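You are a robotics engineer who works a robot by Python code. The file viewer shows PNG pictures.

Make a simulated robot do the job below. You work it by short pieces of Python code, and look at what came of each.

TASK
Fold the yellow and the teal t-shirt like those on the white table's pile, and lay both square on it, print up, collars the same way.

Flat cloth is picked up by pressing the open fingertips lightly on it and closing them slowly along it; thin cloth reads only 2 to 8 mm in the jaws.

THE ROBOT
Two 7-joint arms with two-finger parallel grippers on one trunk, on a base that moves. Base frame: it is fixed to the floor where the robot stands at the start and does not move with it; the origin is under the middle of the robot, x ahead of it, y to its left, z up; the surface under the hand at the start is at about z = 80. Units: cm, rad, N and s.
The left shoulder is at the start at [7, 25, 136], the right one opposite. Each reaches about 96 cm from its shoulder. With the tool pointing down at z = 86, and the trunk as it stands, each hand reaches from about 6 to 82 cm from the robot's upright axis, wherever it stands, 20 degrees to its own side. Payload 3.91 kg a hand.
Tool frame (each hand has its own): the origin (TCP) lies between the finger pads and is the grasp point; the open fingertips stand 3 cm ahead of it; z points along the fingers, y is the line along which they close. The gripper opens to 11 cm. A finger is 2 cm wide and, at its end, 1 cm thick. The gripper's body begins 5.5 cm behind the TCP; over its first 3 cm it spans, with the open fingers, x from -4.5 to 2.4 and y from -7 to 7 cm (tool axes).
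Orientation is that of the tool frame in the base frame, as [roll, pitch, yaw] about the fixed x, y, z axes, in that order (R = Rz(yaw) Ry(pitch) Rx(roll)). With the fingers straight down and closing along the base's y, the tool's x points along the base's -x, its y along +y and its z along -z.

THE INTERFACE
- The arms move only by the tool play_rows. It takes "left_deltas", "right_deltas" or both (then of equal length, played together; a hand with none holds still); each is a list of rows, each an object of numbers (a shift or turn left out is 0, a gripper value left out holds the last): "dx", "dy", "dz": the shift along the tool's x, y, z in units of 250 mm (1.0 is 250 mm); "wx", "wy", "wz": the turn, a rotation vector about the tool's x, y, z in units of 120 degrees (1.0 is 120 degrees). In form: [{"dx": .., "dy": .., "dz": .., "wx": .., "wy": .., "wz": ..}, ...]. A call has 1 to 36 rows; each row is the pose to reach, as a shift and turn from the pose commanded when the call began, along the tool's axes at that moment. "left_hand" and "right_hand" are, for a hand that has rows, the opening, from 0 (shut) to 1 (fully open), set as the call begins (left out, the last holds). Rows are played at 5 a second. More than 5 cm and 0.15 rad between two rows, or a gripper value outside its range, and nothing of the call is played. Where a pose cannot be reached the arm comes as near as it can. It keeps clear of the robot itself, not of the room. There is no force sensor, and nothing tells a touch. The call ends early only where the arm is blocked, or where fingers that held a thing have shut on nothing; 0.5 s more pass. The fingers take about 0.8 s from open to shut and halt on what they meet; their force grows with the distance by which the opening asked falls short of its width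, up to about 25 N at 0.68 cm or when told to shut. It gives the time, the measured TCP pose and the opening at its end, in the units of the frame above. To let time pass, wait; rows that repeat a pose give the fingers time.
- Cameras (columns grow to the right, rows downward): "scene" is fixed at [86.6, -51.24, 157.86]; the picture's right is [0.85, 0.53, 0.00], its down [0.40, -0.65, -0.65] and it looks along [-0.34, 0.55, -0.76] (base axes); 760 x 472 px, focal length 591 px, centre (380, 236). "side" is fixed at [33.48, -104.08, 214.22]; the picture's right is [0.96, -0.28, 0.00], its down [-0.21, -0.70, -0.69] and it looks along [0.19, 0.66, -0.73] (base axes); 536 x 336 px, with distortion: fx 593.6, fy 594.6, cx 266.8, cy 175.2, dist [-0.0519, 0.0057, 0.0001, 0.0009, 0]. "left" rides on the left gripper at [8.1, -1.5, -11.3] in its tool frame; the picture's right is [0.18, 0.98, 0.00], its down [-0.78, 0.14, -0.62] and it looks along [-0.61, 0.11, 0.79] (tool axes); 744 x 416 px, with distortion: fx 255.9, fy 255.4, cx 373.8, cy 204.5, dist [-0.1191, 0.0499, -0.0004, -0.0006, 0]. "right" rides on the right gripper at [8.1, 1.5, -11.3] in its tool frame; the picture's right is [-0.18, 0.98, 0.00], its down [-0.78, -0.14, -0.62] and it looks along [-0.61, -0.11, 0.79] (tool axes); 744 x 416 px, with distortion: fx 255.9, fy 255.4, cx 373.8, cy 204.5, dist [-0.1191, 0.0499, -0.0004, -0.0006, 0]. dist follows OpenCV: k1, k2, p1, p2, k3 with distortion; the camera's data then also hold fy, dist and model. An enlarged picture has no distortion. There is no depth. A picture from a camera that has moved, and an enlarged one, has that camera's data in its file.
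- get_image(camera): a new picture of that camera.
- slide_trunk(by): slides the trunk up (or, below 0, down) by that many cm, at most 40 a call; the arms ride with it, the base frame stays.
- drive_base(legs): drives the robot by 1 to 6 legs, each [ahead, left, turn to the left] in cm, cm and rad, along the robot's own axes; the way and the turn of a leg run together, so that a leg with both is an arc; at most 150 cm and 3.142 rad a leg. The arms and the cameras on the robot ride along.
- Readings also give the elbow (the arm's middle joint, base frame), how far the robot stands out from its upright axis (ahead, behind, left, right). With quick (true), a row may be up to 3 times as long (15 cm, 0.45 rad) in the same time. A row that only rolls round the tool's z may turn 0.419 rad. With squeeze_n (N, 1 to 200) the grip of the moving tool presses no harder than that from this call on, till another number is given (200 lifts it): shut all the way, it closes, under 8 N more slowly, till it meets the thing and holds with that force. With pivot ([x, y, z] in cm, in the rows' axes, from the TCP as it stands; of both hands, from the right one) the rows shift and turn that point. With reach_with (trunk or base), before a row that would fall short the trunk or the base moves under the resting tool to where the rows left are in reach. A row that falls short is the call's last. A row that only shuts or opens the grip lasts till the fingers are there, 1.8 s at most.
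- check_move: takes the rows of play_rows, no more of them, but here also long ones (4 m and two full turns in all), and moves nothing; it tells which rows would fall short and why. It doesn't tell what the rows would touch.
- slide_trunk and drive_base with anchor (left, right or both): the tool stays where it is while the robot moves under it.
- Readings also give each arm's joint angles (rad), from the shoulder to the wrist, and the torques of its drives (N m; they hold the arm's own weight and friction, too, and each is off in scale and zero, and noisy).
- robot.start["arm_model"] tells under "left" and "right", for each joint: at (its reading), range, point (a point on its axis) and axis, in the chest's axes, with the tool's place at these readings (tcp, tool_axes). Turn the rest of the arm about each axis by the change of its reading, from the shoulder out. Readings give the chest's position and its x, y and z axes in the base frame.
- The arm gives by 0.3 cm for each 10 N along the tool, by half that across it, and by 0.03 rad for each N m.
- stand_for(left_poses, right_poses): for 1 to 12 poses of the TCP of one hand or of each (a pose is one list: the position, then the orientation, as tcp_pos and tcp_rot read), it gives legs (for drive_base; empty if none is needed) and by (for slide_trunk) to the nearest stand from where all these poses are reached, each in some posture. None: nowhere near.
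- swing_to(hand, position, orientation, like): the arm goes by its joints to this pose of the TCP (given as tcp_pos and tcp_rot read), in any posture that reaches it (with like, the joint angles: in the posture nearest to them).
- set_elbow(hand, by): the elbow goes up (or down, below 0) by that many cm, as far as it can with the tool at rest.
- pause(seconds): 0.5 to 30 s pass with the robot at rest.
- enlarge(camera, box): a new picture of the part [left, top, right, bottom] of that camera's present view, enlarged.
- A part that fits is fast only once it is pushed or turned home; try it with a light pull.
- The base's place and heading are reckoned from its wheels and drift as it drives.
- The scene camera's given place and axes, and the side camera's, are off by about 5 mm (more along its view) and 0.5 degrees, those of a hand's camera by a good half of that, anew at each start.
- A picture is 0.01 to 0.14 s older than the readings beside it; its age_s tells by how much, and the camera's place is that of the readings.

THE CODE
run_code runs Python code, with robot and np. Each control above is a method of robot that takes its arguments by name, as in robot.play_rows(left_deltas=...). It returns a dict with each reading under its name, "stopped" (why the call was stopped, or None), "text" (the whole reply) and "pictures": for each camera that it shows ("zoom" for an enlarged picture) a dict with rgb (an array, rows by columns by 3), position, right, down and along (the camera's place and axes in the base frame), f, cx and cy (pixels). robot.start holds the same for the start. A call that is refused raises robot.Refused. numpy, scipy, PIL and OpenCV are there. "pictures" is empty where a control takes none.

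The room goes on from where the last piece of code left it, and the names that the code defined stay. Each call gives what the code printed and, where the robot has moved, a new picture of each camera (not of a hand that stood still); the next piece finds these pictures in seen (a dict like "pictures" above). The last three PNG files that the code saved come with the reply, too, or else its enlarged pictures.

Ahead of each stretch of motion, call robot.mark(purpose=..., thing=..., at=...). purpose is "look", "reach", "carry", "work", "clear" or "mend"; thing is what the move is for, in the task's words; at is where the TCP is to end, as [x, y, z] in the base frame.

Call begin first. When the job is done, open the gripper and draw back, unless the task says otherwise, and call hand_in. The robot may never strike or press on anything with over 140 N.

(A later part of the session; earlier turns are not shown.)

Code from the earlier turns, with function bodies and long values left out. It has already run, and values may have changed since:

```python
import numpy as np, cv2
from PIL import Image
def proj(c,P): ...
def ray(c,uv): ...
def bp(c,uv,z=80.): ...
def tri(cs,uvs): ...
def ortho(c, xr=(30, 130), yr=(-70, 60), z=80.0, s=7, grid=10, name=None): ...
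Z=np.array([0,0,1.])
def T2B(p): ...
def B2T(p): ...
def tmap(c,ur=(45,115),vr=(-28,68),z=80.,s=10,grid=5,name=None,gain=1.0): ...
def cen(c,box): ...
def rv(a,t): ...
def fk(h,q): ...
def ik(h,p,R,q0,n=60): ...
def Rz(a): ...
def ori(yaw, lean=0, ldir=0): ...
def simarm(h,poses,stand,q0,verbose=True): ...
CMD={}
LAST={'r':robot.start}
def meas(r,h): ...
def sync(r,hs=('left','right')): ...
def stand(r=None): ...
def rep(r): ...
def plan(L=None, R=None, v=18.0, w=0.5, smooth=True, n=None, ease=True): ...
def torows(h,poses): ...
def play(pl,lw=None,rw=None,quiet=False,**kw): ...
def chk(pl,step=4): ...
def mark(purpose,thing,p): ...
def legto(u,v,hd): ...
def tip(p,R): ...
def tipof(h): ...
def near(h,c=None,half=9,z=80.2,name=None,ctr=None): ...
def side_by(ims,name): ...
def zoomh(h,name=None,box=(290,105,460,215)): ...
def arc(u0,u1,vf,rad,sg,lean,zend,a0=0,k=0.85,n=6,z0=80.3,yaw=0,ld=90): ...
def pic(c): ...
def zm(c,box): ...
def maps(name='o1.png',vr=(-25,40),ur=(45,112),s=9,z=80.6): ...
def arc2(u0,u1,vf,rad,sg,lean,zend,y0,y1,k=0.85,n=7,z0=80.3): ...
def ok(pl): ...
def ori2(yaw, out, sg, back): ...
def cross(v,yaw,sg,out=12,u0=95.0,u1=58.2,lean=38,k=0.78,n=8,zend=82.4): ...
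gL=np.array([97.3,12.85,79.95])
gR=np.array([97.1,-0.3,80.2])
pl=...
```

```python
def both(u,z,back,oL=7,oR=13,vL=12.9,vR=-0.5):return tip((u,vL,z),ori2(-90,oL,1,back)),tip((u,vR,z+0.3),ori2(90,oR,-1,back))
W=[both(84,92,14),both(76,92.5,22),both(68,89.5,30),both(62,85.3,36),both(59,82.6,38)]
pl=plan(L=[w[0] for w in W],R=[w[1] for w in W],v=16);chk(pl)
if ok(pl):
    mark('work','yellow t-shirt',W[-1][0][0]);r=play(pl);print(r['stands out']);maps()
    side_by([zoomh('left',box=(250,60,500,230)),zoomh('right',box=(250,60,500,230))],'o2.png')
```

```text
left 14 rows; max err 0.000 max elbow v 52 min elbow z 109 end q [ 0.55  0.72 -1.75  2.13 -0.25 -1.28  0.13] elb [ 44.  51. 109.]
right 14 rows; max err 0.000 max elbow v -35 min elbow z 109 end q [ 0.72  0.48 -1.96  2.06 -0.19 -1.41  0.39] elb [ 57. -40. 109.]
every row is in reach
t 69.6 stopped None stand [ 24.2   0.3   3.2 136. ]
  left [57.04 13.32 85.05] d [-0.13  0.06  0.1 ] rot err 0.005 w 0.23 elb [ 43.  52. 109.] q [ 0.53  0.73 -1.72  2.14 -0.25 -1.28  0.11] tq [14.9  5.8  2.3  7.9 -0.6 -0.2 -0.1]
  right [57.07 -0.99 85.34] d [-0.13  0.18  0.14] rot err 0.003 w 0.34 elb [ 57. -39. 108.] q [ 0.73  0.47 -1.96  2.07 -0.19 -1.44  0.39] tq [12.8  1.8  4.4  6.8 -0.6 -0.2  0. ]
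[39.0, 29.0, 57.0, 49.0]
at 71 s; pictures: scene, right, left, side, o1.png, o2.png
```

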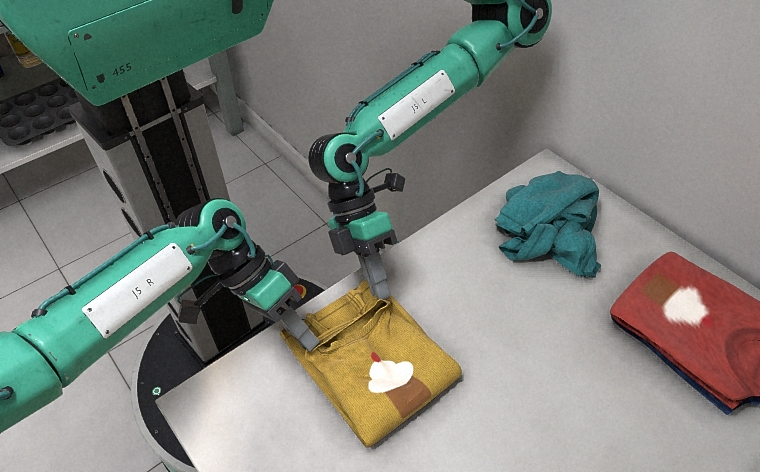

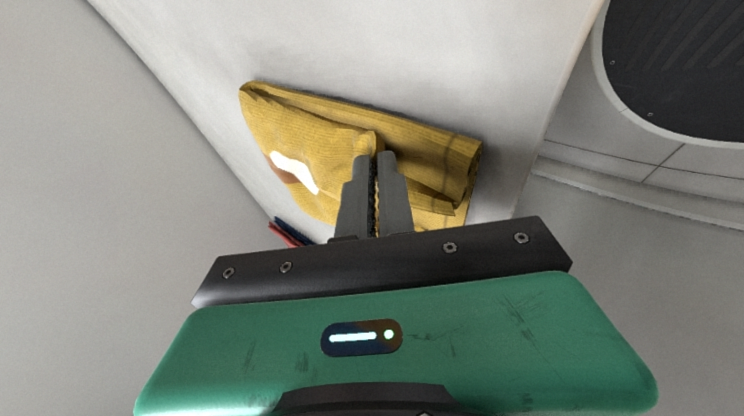

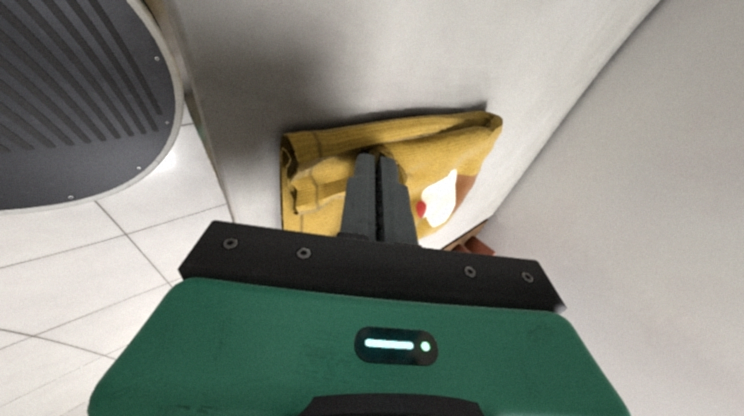

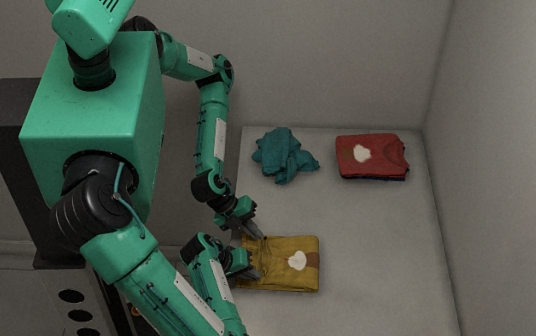

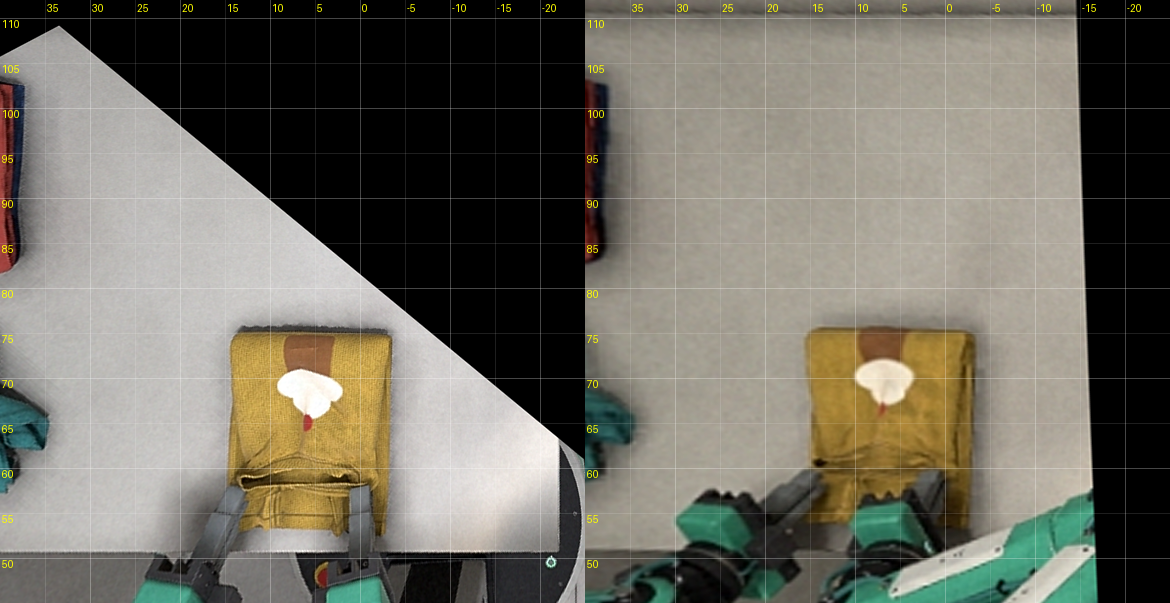

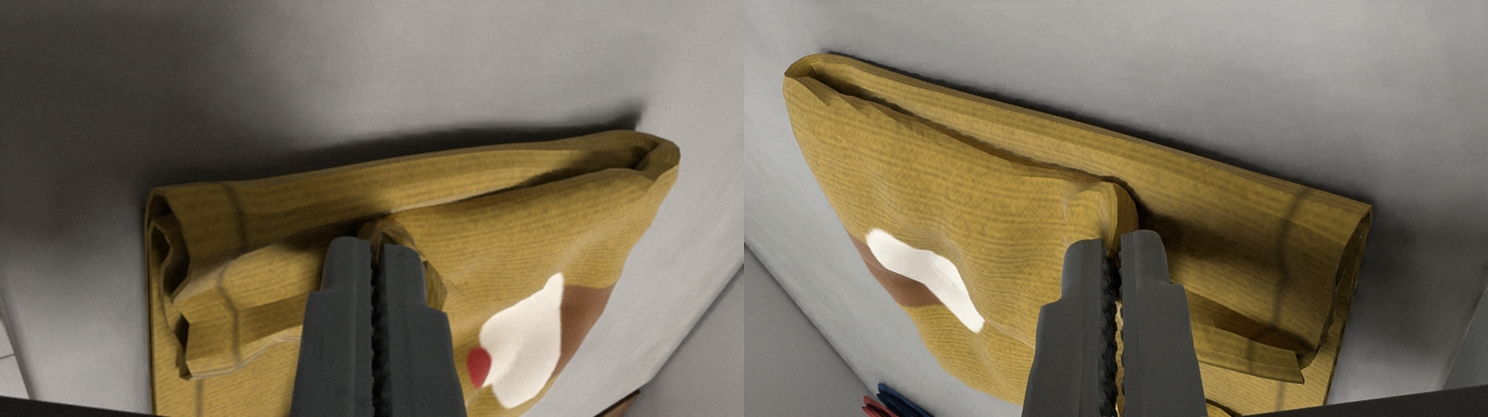

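```python
W=[both(62.5,88,32),both(68,95.5,22),both(73,99.4,12)]
pl=plan(L=[w[0] for w in W],R=[w[1] for w in W],v=16);chk(pl)
if ok(pl):
    mark('mend','yellow t-shirt',W[-1][0][0]);r=play(pl);maps()
    side_by([zoomh('left',box=(220,20,520,230)),zoomh('right',box=(220,20,520,230))],'o2.png')
```

```text
left 10 rows; max err 0.000 max elbow v 52 min elbow z 109 end q [ 1.03  0.67 -1.38  2.06  0.96 -1.45 -0.3 ] elb [ 56.  51. 120.]
right 10 rows; max err 0.000 max elbow v -40 min elbow z 109 end q [ 1.18  0.57 -1.57  2.04  0.98 -1.3  -0.03] elb [ 65. -42. 123.]
every row is in reach
t 76.4 stopped None stand [ 24.4   0.3   3.2 136. ]
  left [ 72.19  13.35 102.42] d [-0.19  0.08  0.11] rot err 0.002 w 0.23 elb [ 56.  51. 120.] q [ 1.02  0.68 -1.38  2.09  0.96 -1.46 -0.29] tq [29.3  2.   5.2  4.  -0.2  0.1 -0. ]
  right [ 72.3   -1.03 102.71] d [-0.1   0.15  0.15] rot err 0.003 w 0.34 elb [ 65. -42. 122.] q [ 1.16  0.57 -1.55  2.06  0.96 -1.33 -0.02] tq [20.7  0.9  8.4  3.3 -0.2  0.1  0. ]
at 77 s; pictures: scene, right, left, side, o1.png, o2.png
```

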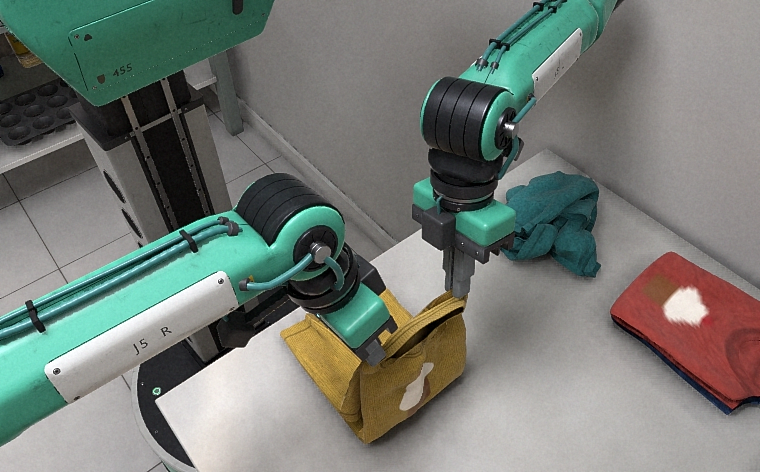

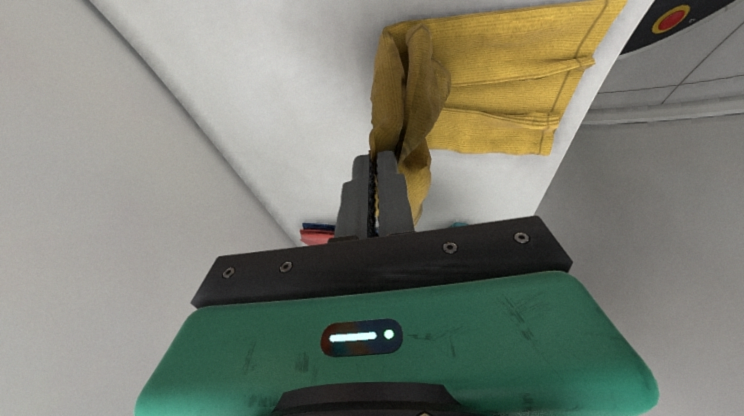

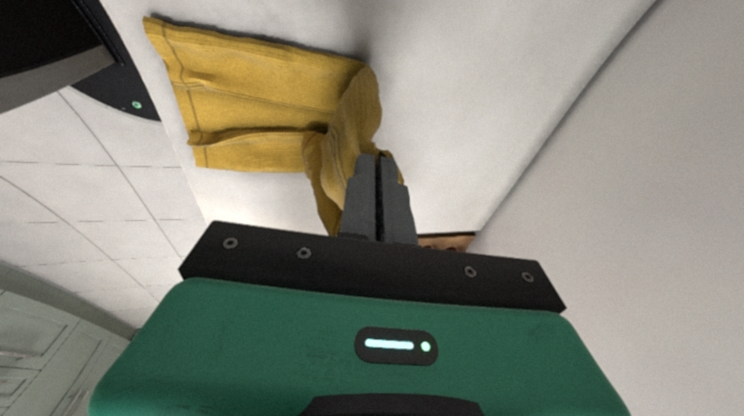

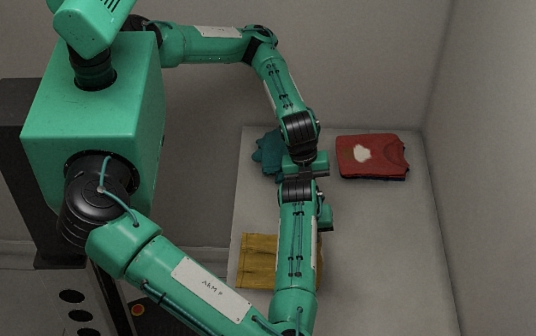

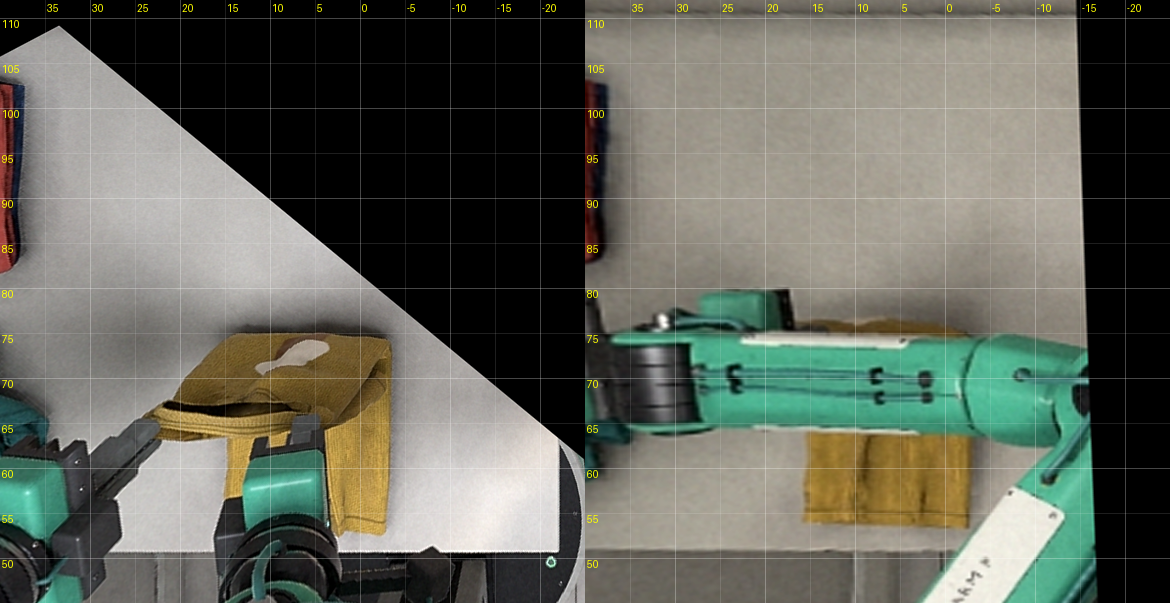

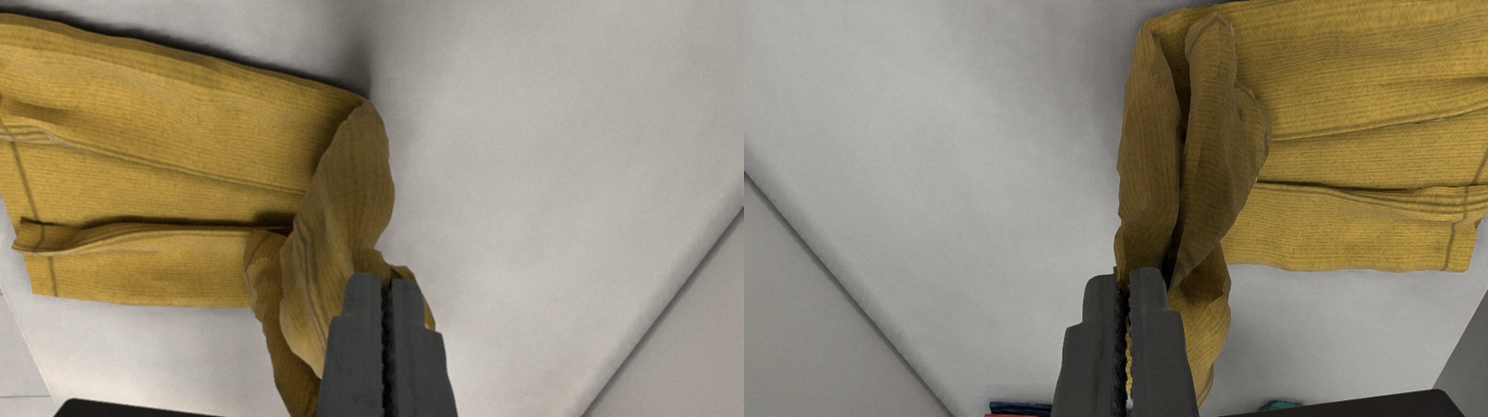

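```python
S5=seen
Image.fromarray(zm('scene',(270,270,490,460))['rgb']).save('o1.png')
Image.fromarray(zm('right',(330,0,520,170))['rgb']).save('o2.png')
side_by([tmap(S5['left'],ur=(50,84),vr=(-10,22),z=80.6,s=16,grid=2),tmap(S5['right'],ur=(50,84),vr=(-10,22),z=80.6,s=16,grid=2)],'o3.png')
```

```text
at 77 s; pictures: o1.png, o2.png, o3.png
```

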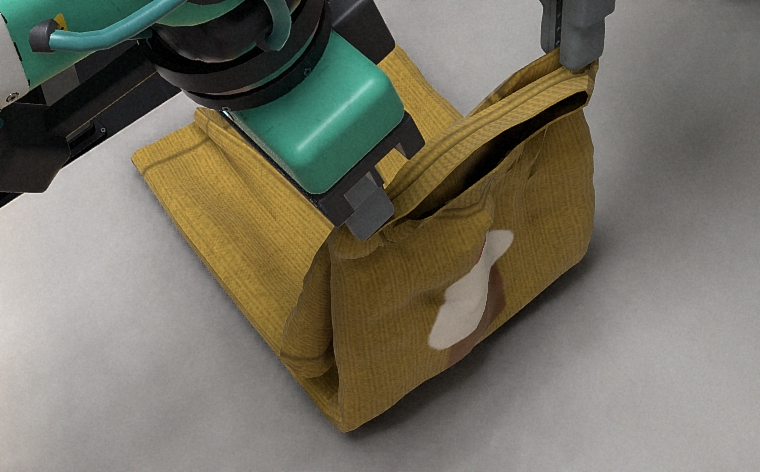

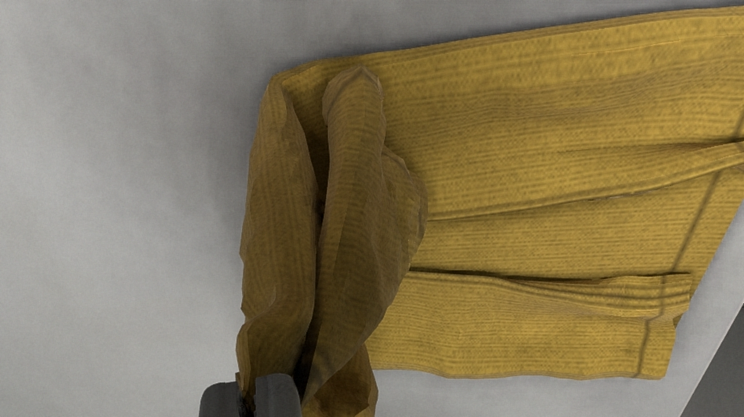

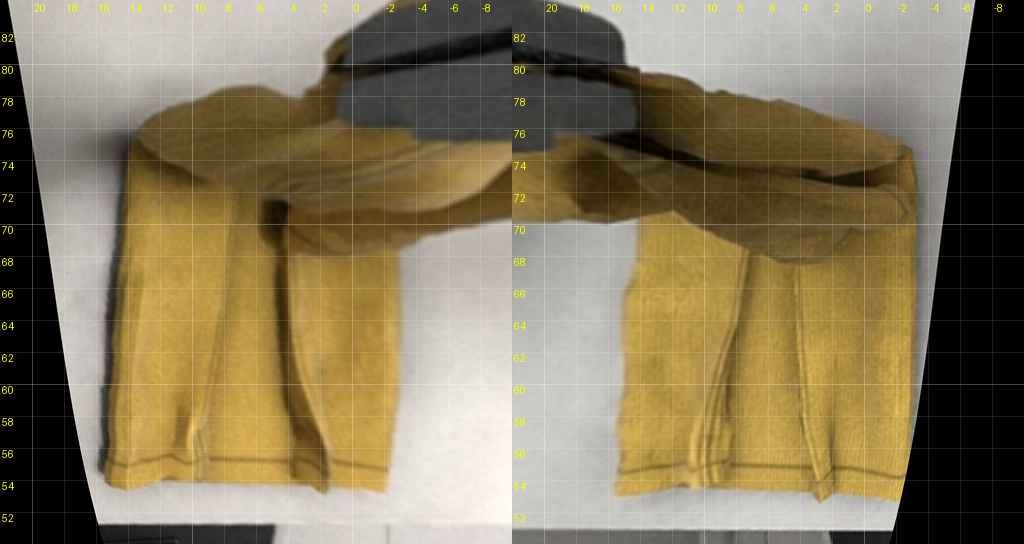

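```python
za=zm('scene',(270,270,490,460));zb=zm('right',(330,0,520,170))
for a,b in [([281,357],[362,68]),([343,431],[274,74]),([131,158],[744,10])]:
    P,e=tri([za,zb],[a,b]);print(np.round(B2T(P),1),np.round(e,1))
Image.fromarray(zm('scene',(320,355,385,445))['rgb']).save('o1.png')
```

```text
[70.4 -4.1 84.9] [3.3 5.2]
[74.4 -3.3 81.4] [2.  2.6]
[63.1 -7.1 97.7] [ 9.3 29.3]
at 77 s; pictures: o1.png
```

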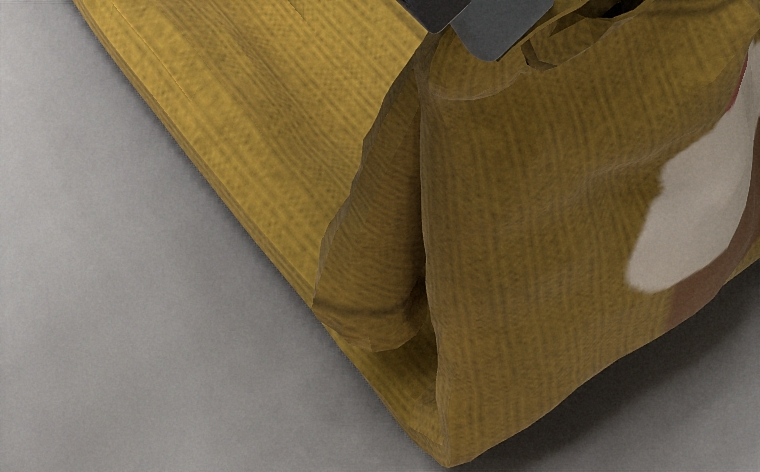

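```python
def b2(u,z,back,dv):return both(u,z,back,vL=12.9+dv,vR=-0.5+dv)
W=[b2(71.5,100.3,14,0.8),b2(66.5,97.8,22,2.4),b2(62.3,92.3,30,2.4),b2(59,86.8,36,1.2),b2(56.6,82.7,38,0.5)]
pl=plan(L=[w[0] for w in W],R=[w[1] for w in W],v=11);chk(pl)
if ok(pl):
    mark('work','yellow t-shirt',W[-1][0][0]);r=play(pl);print(r['stands out']);maps()
    side_by([zoomh('left',box=(250,60,520,230)),zoomh('right',box=(220,60,490,230))],'o2.png')
```

```text
left 15 rows; max err 0.000 max elbow v 55 min elbow z 109 end q [ 0.49  0.74 -1.74  2.16 -0.3  -1.3   0.12] elb [ 42.  52. 109.]
right 15 rows; max err 0.000 max elbow v -38 min elbow z 109 end q [ 0.75  0.43 -2.04  2.08 -0.19 -1.48  0.46] elb [ 58. -38. 109.]
every row is in reach
t 80.5 stopped None stand [ 24.2   0.3   3.2 135.9]
  left [54.59 13.78 85.15] d [-0.17  0.02  0.1 ] rot err 0.005 w 0.23 elb [ 42.  52. 109.] q [ 0.5   0.75 -1.74  2.17 -0.31 -1.3   0.12] tq [13.7  5.9  1.5  7.8 -0.7 -0.3  0. ]
  right [54.74 -0.44 85.44] d [-0.06  0.23  0.14] rot err 0.006 w 0.34 elb [ 58. -38. 108.] q [ 0.75  0.42 -2.04  2.09 -0.19 -1.5   0.46] tq [13.5  0.9  4.6  7.1 -0.4 -0.3 -0. ]
[40.0, 29.0, 58.0, 48.0]
at 81 s; pictures: scene, right, left, side, o1.png, o2.png
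```

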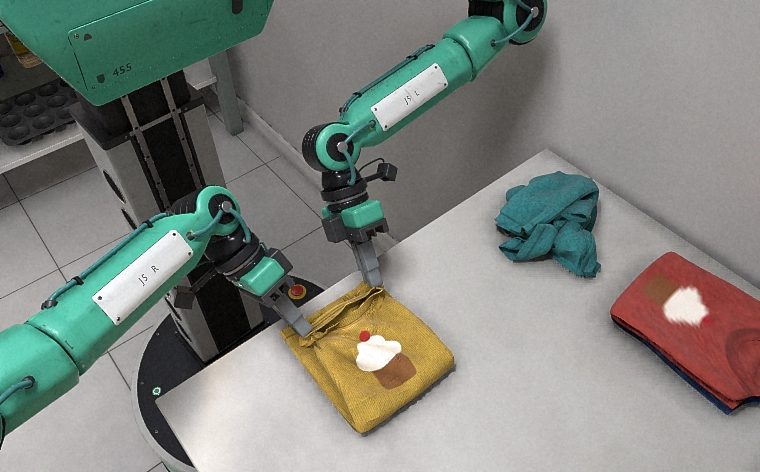

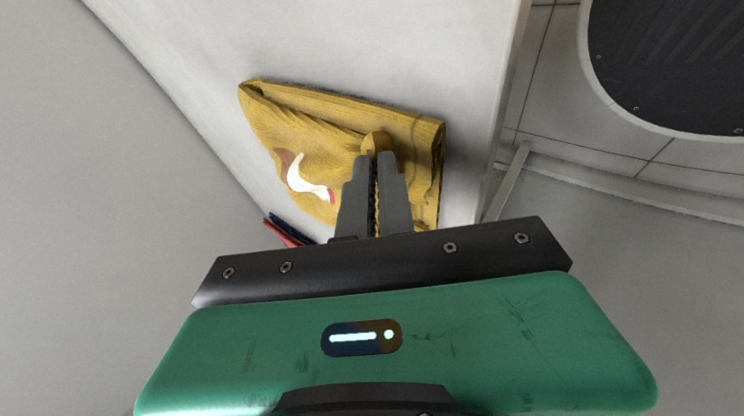

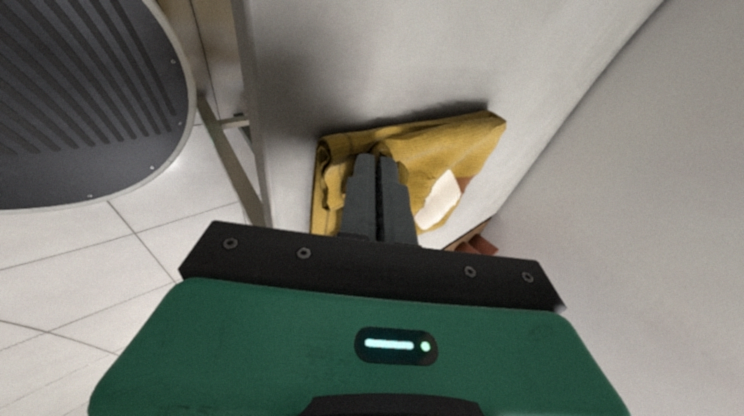

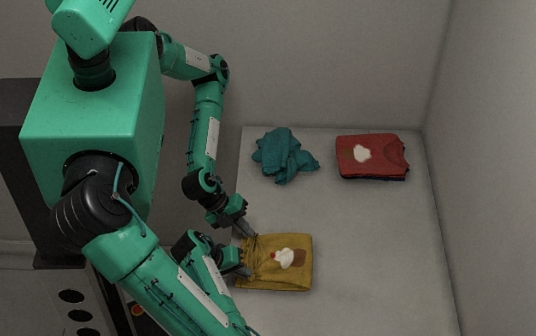

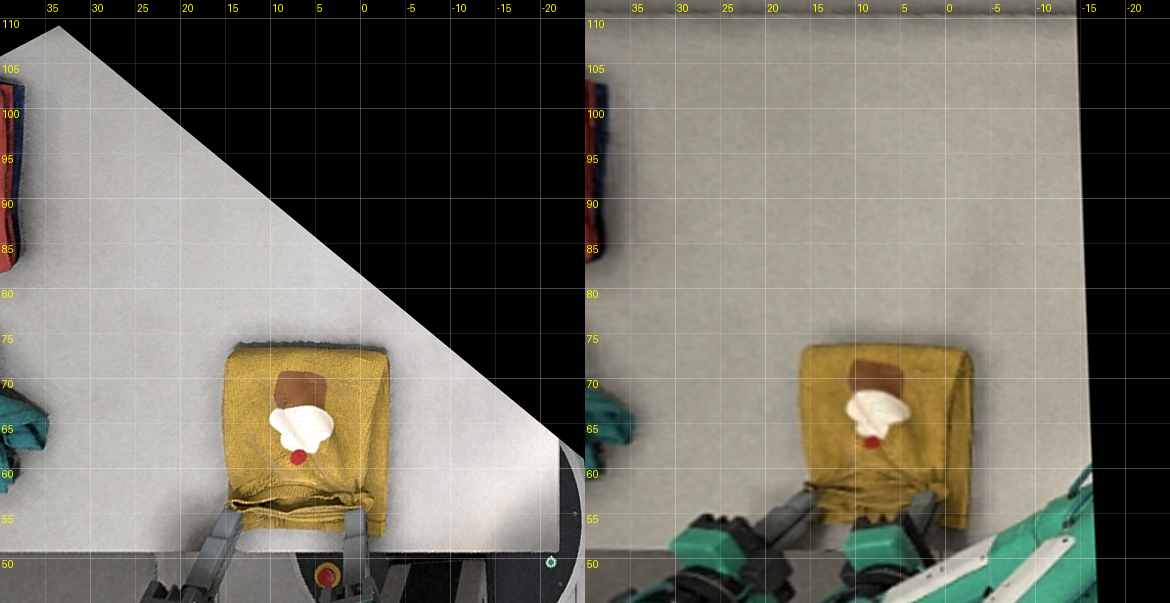

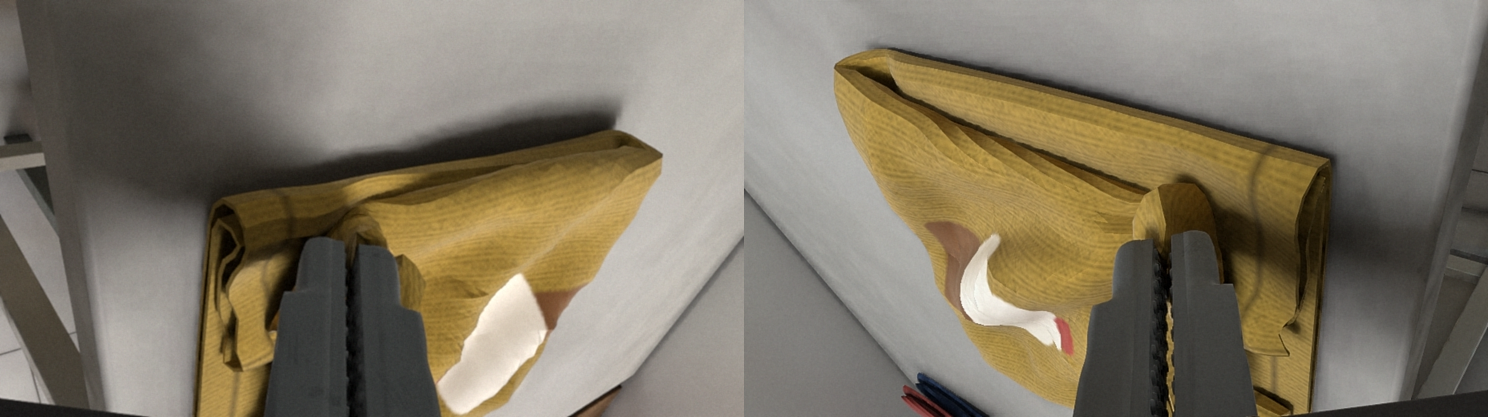

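```python
W=[b2(56.1,82.7,38,-0.35)]
mark('work','yellow t-shirt',W[-1][0][0]);r=play(plan(L=[w[0] for w in W],R=[w[1] for w in W],n=2),quiet=True)
W=[b2(55.3,82.9,38,-0.35),b2(52.0,82.9,36,-0.35),b2(50.5,87,24,-0.35)]
Lw=[w[0] for w in W]+[tip((56,12.5,93),ori2(-80,0,1,8))];Rw=[w[1] for w in W]+[tip((54,-3,92),ori2(85,12,-1,8))]
pl=plan(L=Lw,R=Rw,v=10);pl={h:[CMD[h]]+x for h,x in pl.items()};chk(pl)
```

```text
left 12 rows; max err 0.000 max elbow v 52 min elbow z 108 end q [ 0.66  0.64 -1.41  2.32  0.63 -1.73  0.08] elb [ 49.  49. 110.]
right 12 rows; max err 0.000 max elbow v -38 min elbow z 108 end q [ 0.9   0.59 -1.76  2.34  0.59 -1.41  0.37] elb [ 60. -44. 115.]
every row is in reach
at 82 s; pictures: scene, right, left, side
```

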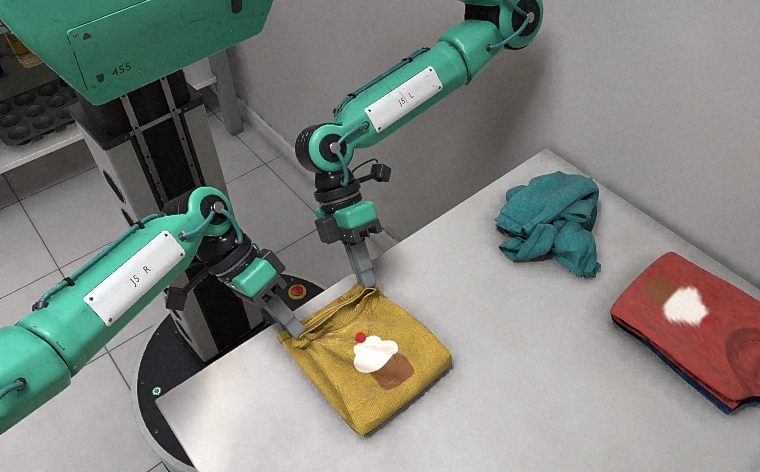

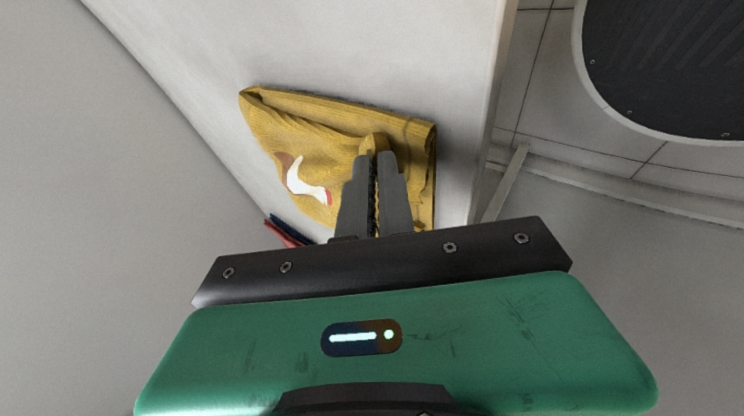

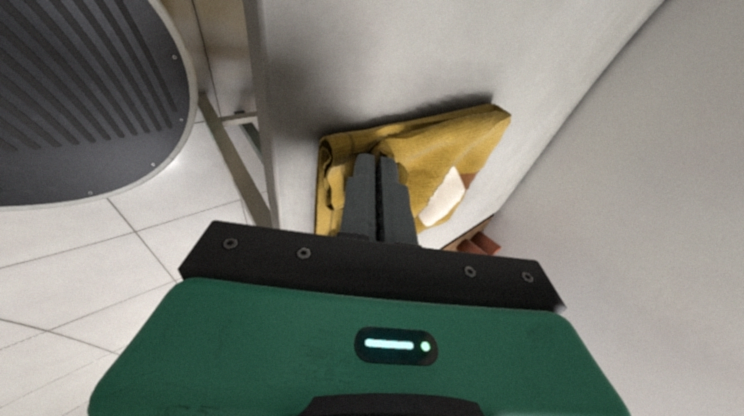

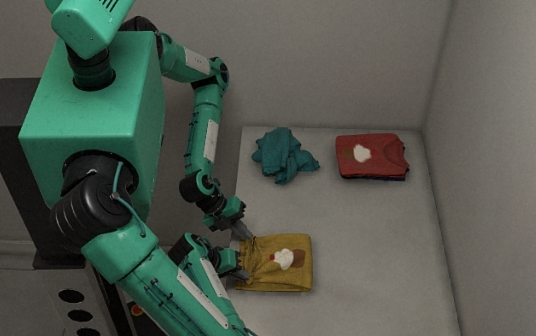

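```python
mark('clear','yellow t-shirt',Lw[-1][0]);r=play(pl,lw=2.0,rw=2.0)
maps(ur=(45,85),vr=(-15,30),s=14,z=81.3)
Image.fromarray(zm('scene',(255,265,475,450))['rgb']).save('o2.png')
```

```text
t 90.0 stopped None stand [ 24.3   0.2   3.2 136. ]
  left [55.4  12.58 96.06] d [-0.18  0.08  0.09] rot err 0.000 w 2.01 elb [ 49.  49. 110.] q [ 0.66  0.64 -1.41  2.34  0.61 -1.74  0.08] tq [18.2  2.   3.1  6.4 -0.4 -0.   0. ]
  right [53.48 -3.46 95.03] d [-0.11  0.17  0.12] rot err 0.002 w 2.03 elb [ 60. -43. 114.] q [ 0.89  0.59 -1.75  2.35  0.58 -1.43  0.37] tq [14.6  1.8  5.4  5.9 -0.2  0.   0. ]
at 90 s; pictures: scene, right, left, side, o1.png, o2.png
```

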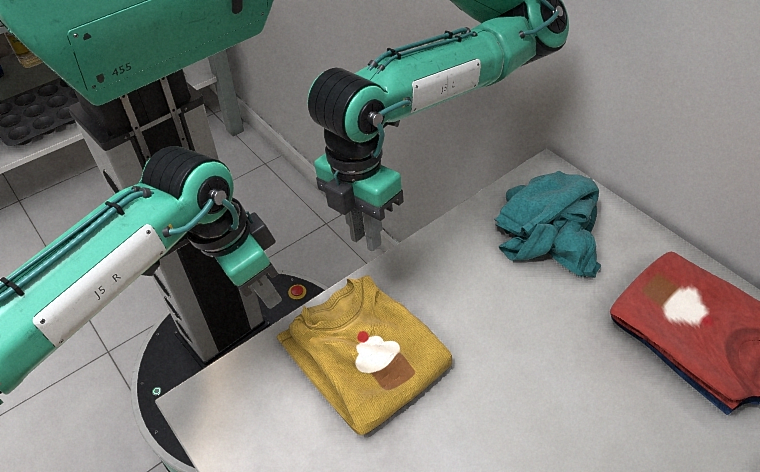

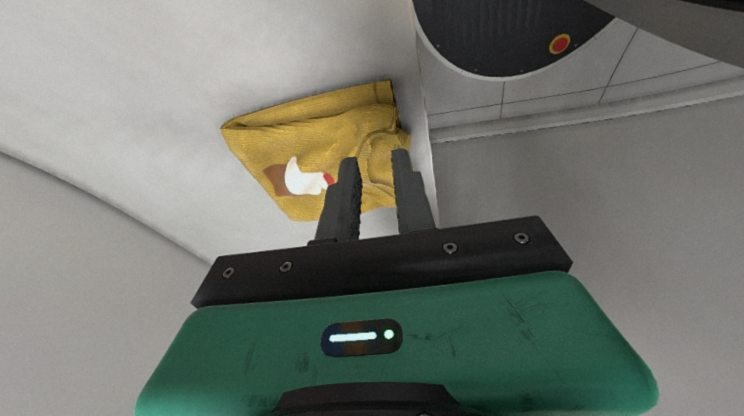

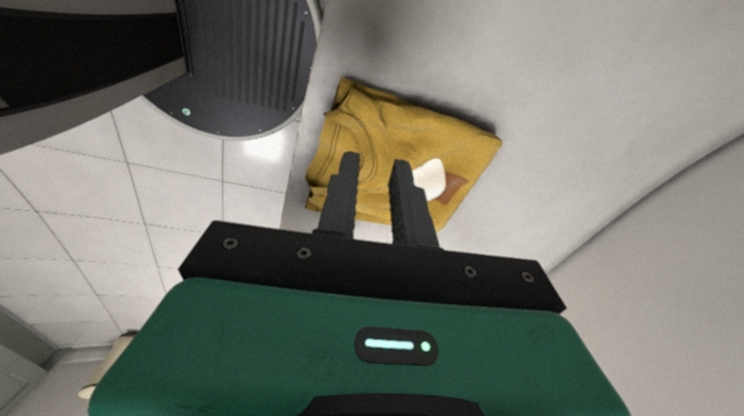

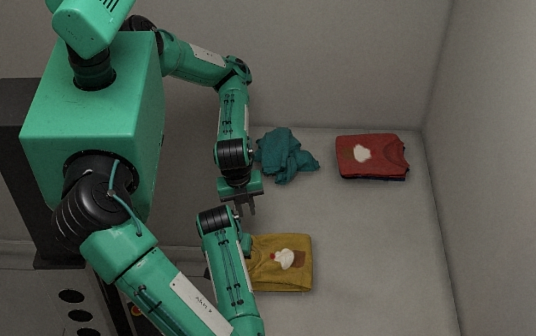

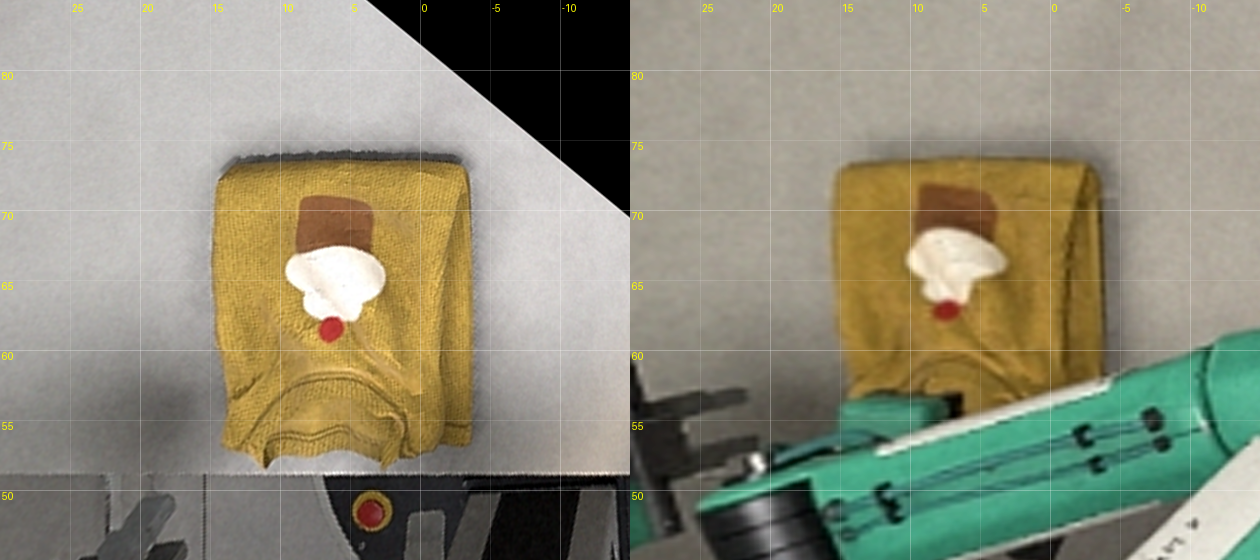

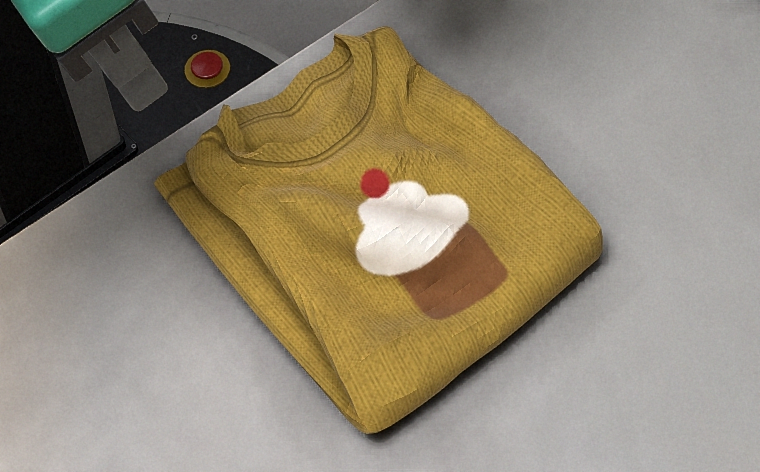

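```python
S6=seen
for nm,uv in (('cherry',dict(scene=[363,337],right=[329,179],side=[273,256])),):
    P,e=tri([S6[k] for k in uv],list(uv.values()));print(nm,np.round(B2T(P),2),np.round(e,1))
q={h:np.array(LAST['r'][h+'_joint angles']) for h in('left','right')}
def path(h,W,st,q0,start=None,show=True):
    sv=CMD[h]
    if start is not None:CMD[h]=start
    pl=plan(**{('L' if h=='left' else 'R'):W},v=20);CMD[h]=sv
    o=simarm(h,pl[h],st,q0,False)
    if show:print(h,'err %.3f'%max(a[1] for a in o),'max elb v %.0f'%max(a[2][3][1] for a in o),'elb',np.round(o[-1][2][3]),'wr',np.round(o[-1][2][5]),np.round(o[-1][0],2))
    return o[-1][0]
for cz in(136,148):
    st=(24.3,0.2,3.2,cz);print(cz)
    for y0,y1 in((80,260),(100,-80)):
        q1=path('right',[tip((64.5,6,81.2),ori(y0))],st,q['right'])
        W=[tip((64.5+(-8)*f**2,6,81.2),ori(y0+(y1-y0)*f)) for f in np.linspace(0,1,5)[1:]]
        q2=path('right',W,st,q1,start=tip((64.5,6,81.2),ori(y0)))
    path('left',[tip((50,22,92),ori2(-90,0,1,35)),tip((49.6,13,80.6),ori2(-90,-12,1,60))],st,q['left'])
    path('right',[tip((49.6,-1,80.6),ori2(90,25,-1,60))],st,q['right'])
```

```text
cherry [62.77  5.8  83.29] [1.5 2.1 1.5]
136
right err 0.000 max elb v -30 elb [ 63. -30. 112.] wr [ 65.   6. 103.] [ 0.9   0.24 -1.69  1.65  0.89 -1.38  0.18]
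right err 0.000 max elb v -21 elb [ 70. -21. 124.] wr [ 56.   6. 103.] [ 1.3   0.01 -2.28  1.81  1.07 -0.99 -2.44]
right err 0.000 max elb v -30 elb [ 65. -30. 113.] wr [ 65.   6. 103.] [ 0.97  0.23 -1.77  1.65  0.94 -1.32 -0.12]
right err 0.000 max elb v -29 elb [ 44. -29.  98.] wr [ 56.   6. 103.] [ 0.28  0.17 -1.15  1.81  0.34 -1.76  2.65]
left err 0.025 max elb v 56 elb [ 46.  40. 103.] wr [31.  8. 91.] [ 0.52  0.38 -2.19  1.91 -0.59 -2.01  0.51]
right err 0.000 max elb v -39 elb [ 51. -39. 104.] wr [ 32. -10.  91.] [ 0.54  0.45 -2.22  1.92 -0.9  -1.5   0.56]
148
right err 0.000 max elb v -27 elb [ 60. -27. 119.] wr [ 65.   6. 103.] [ 0.78  0.15 -1.77  1.33  0.82 -1.15  0.08]
right err 0.000 max elb v -17 elb [ 67. -17. 130.] wr [ 56.   6. 103.] [ 1.13 -0.1  -2.45  1.49  1.04 -0.79 -2.47]
right err 0.000 max elb v -26 elb [ 62. -26. 121.] wr [ 65.   6. 103.] [ 0.84  0.14 -1.87  1.33  0.88 -1.1  -0.21]
right err 0.000 max elb v -26 elb [ 42. -27. 109.] wr [ 56.   6. 103.] [ 0.21  0.14 -1.15  1.49  0.25 -1.46  2.56]
left err 0.000 max elb v 57 elb [ 33.  40. 111.] wr [31.  8. 91.] [ 0.12  0.41 -1.73  1.49 -0.92 -1.56  0.46]
right err 0.000 max elb v -37 elb [ 45. -37. 112.] wr [ 32. -10.  91.] [ 0.35  0.39 -2.08  1.5  -1.04 -1.28  0.75]
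at 90 s; pictures: none, as the robot has not moved
```

```python
Lw=[tip((47,13.5,92),ori2(-88,-4,1,28)),tip((41,14,87),ori2(-90,-10,1,48))]
Rw=[tip((62,4.5,88),ori(85)),tip((63,6.2,81.35),ori(85))]
pl=plan(L=Lw,R=Rw,v=14);chk(pl)
if ok(pl):
    mark('reach','yellow t-shirt',Rw[-1][0]);r=play(pl,lw=6.5,rw=9)
    Image.fromarray(zm('scene',(255,265,475,450))['rgb']).save('o2.png')
```

```text
left 11 rows; max err 0.000 max elbow v 49 min elbow z 102 end q [ 0.26  0.55 -2.01  2.21 -0.77 -2.01  0.2 ] elb [ 37.  45. 102.]
right 11 rows; max err 0.000 max elbow v -30 min elbow z 112 end q [ 0.9   0.23 -1.72  1.68  0.88 -1.38  0.14] elb [ 63. -30. 112.]
left hand would fall short: row 5, 6, 7, 8, 9, 10, 11 (row 5: the arm would meet the robot's body; short by 1.0 cm and 0.035 rad; another posture of the arm reaches the last pose; with reach_with the robot looks for a place from which the rows are in reach)
at 90 s; pictures: scene, side
```

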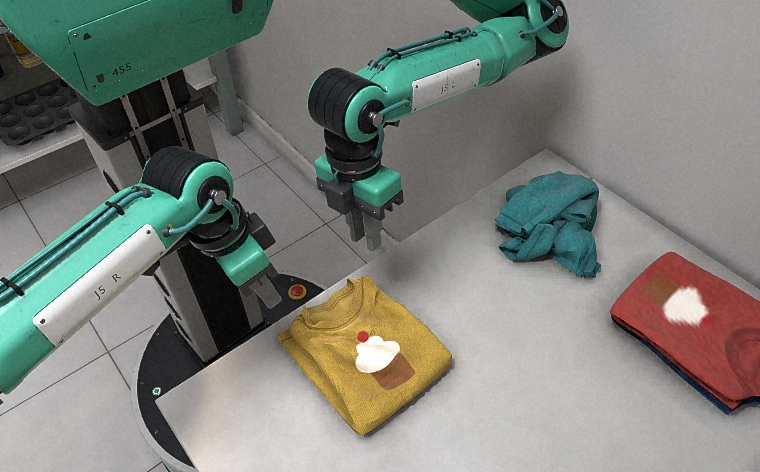

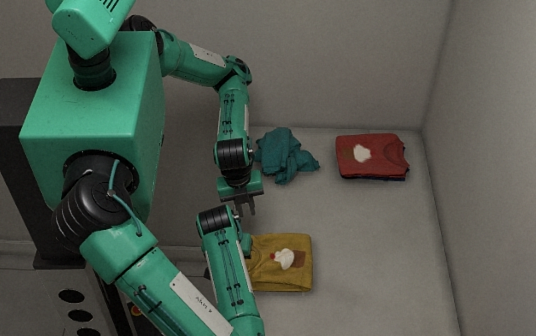

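```python
for st in[(10,-2,3.2,136),(8,-4,3.2,136),(10,-4,3.2,144)]:
    print(st);d=np.array([st[0]-24.3,st[1]-0.2,st[3]-136])
    sL=(CMD['left'][0]+d,CMD['left'][1]);sR=(CMD['right'][0]+d,CMD['right'][1])
    q1=path('left',[tip((42,13,84),ori2(-90,-12,1,52)),tip((49.6,13,80.6),ori2(-90,-12,1,58))],st,q['left'],start=sL)
    q1=path('right',[tip((63,6,81.2),ori(85))],st,q['right'],start=sR)
    W=[tip((63+(-5.5)*f**2,6,81.2),ori(85+180*f)) for f in np.linspace(0,1,5)[1:]]
    q2=path('right',W,st,q1,start=tip((63,6,81.2),ori(85)))
    q3=path('right',[tip((55,3,88),ori(200)),tip((48,0,88),ori2(130,10,-1,15)),tip((42,-1,84),ori2(90,24,-1,52)),tip((49.6,-1,80.6),ori2(90,24,-1,58))],st,q2,start=W[-1])
```

```text
(10, -2, 3.2, 136)
left err 0.000 max elb v 47 elb [ 33.  43. 106.] wr [31.  8. 92.] [ 0.57  0.52 -1.87  1.86 -0.52 -1.65  0.32]
right err 0.000 max elb v -27 elb [ 52. -27. 115.] wr [ 63.   6. 103.] [ 1.01  0.12 -1.65  1.26  1.07 -1.28 -0.19]
right err 0.000 max elb v -20 elb [ 57. -20. 129.] wr [ 57.   6. 103.] [ 1.43 -0.07 -2.35  1.43  1.52 -0.79 -3.  ]
right err 0.000 max elb v -20 elb [ 46. -39. 110.] wr [ 33. -10.  91.] [ 0.85  0.39 -2.23  1.84 -0.6  -1.33  0.69]
(8, -4, 3.2, 136)
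left err 0.000 max elb v 46 elb [ 30.  42. 107.] wr [31.  8. 92.] [ 0.57  0.57 -1.82  1.86 -0.52 -1.58  0.3 ]
right err 0.000 max elb v -27 elb [ 50. -27. 115.] wr [ 63.   6. 103.] [ 1.01  0.05 -1.64  1.14  1.09 -1.27 -0.25]
right err 0.150 max elb v -22 elb [ 55. -23. 129.] wr [ 60.   4. 105.] [ 1.43 -0.03 -2.28  1.33  1.46 -0.85 -3.  ]
right err 0.130 max elb v -19 elb [ 49. -34. 114.] wr [ 33. -10.  91.] [ 1.    0.23 -2.4   1.79 -0.45 -1.39  0.85]
(10, -4, 3.2, 144)
left err 0.000 max elb v 46 elb [ 30.  40. 112.] wr [31.  8. 92.] [ 0.46  0.5  -1.82  1.62 -0.6  -1.48  0.41]
right err 0.000 max elb v -24 elb [ 49. -24. 119.] wr [ 63.   6. 103.] [ 0.91 -0.01 -1.68  0.97  1.04 -1.15 -0.29]
right err 0.100 max elb v -22 elb [ 54. -23. 129.] wr [ 59.   4. 104.] [ 1.2  -0.04 -2.22  1.2   1.28 -0.87 -3.  ]
right err 0.085 max elb v -16 elb [ 45. -35. 115.] wr [ 33. -10.  91.] [ 0.77  0.25 -2.3   1.55 -0.61 -1.27  0.85]
at 90 s; pictures: none, as the robot has not moved
```

```python
mark('reach','yellow t-shirt',(40,-6,95))
r=robot.drive_base(legs=[legto(10,-3,3.2)]);sync(r);rep(r)
st=stand();q={h:np.array(r[h+'_joint angles']) for h in('left','right')}
Lw=[tip((41,13,90),ori2(-86,-4,1,28)),tip((40.5,15,85),ori2(-90,-10,1,50))]
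Rw=[tip((57,2.5,89),ori(90)),tip((63,6.2,85),ori(93))]
pl=plan(L=Lw,R=Rw,v=18);chk(pl)
if ok(pl):
    mark('reach','yellow t-shirt',Rw[-1][0]);r=play(pl,lw=6.5,rw=9)
    side_by([near('right',z=81.5,half=15),tmap(pic('scene'),ur=(48,78),vr=(-9,21),z=81.5,s=15,grid=2)],'o1.png')
```

```text
t 91.8 stopped None stand [ 10.2  -3.3   3.3 136. ]
  left [41.35  9.12 96.15] d [0. 0. 0.] rot err 0.000 w 2.01 elb [ 35.  46. 110.] q [ 0.65  0.64 -1.41  2.34  0.61 -1.74  0.08] tq [20.6  2.   3.2  6.5 -0.2  0.  -0. ]
  right [39.43 -6.94 95.08] d [0. 0. 0.] rot err 0.000 w 2.03 elb [ 46. -47. 114.] q [ 0.89  0.59 -1.75  2.35  0.58 -1.43  0.37] tq [15.5  1.7  5.9  5.7 -0.1  0.2 -0. ]
left 12 rows; max err 0.000 max elbow v 48 min elbow z 107 end q [ 0.47  0.69 -1.86  2.17 -0.55 -1.72  0.22] elb [ 28.  47. 107.]
right 12 rows; max err 0.000 max elbow v -28 min elbow z 115 end q [ 1.06  0.11 -1.64  1.32  1.1  -1.33 -0.28] elb [ 53. -28. 117.]
every row is in reach
t 94.6 stopped None stand [ 10.4  -3.1   3.3 136. ]
  left [38.27 14.57 86.84] d [ 0.03  0.09 -0.06] rot err 0.004 w 6.52 elb [ 28.  47. 107.] q [ 0.46  0.7  -1.87  2.17 -0.56 -1.73  0.22] tq [12.2  5.2  1.3  8.6 -0.9 -0.4  0. ]
  right [63.06  6.3  87.92] d [ 0.06  0.1  -0.08] rot err 0.005 w 9.03 elb [ 53. -28. 116.] q [ 1.05  0.12 -1.63  1.34  1.08 -1.35 -0.27] tq [24.2 -3.4  8.2  3.2 -0.   0.  -0. ]
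at 95 s; pictures: scene, right, left, side, o1.png
```

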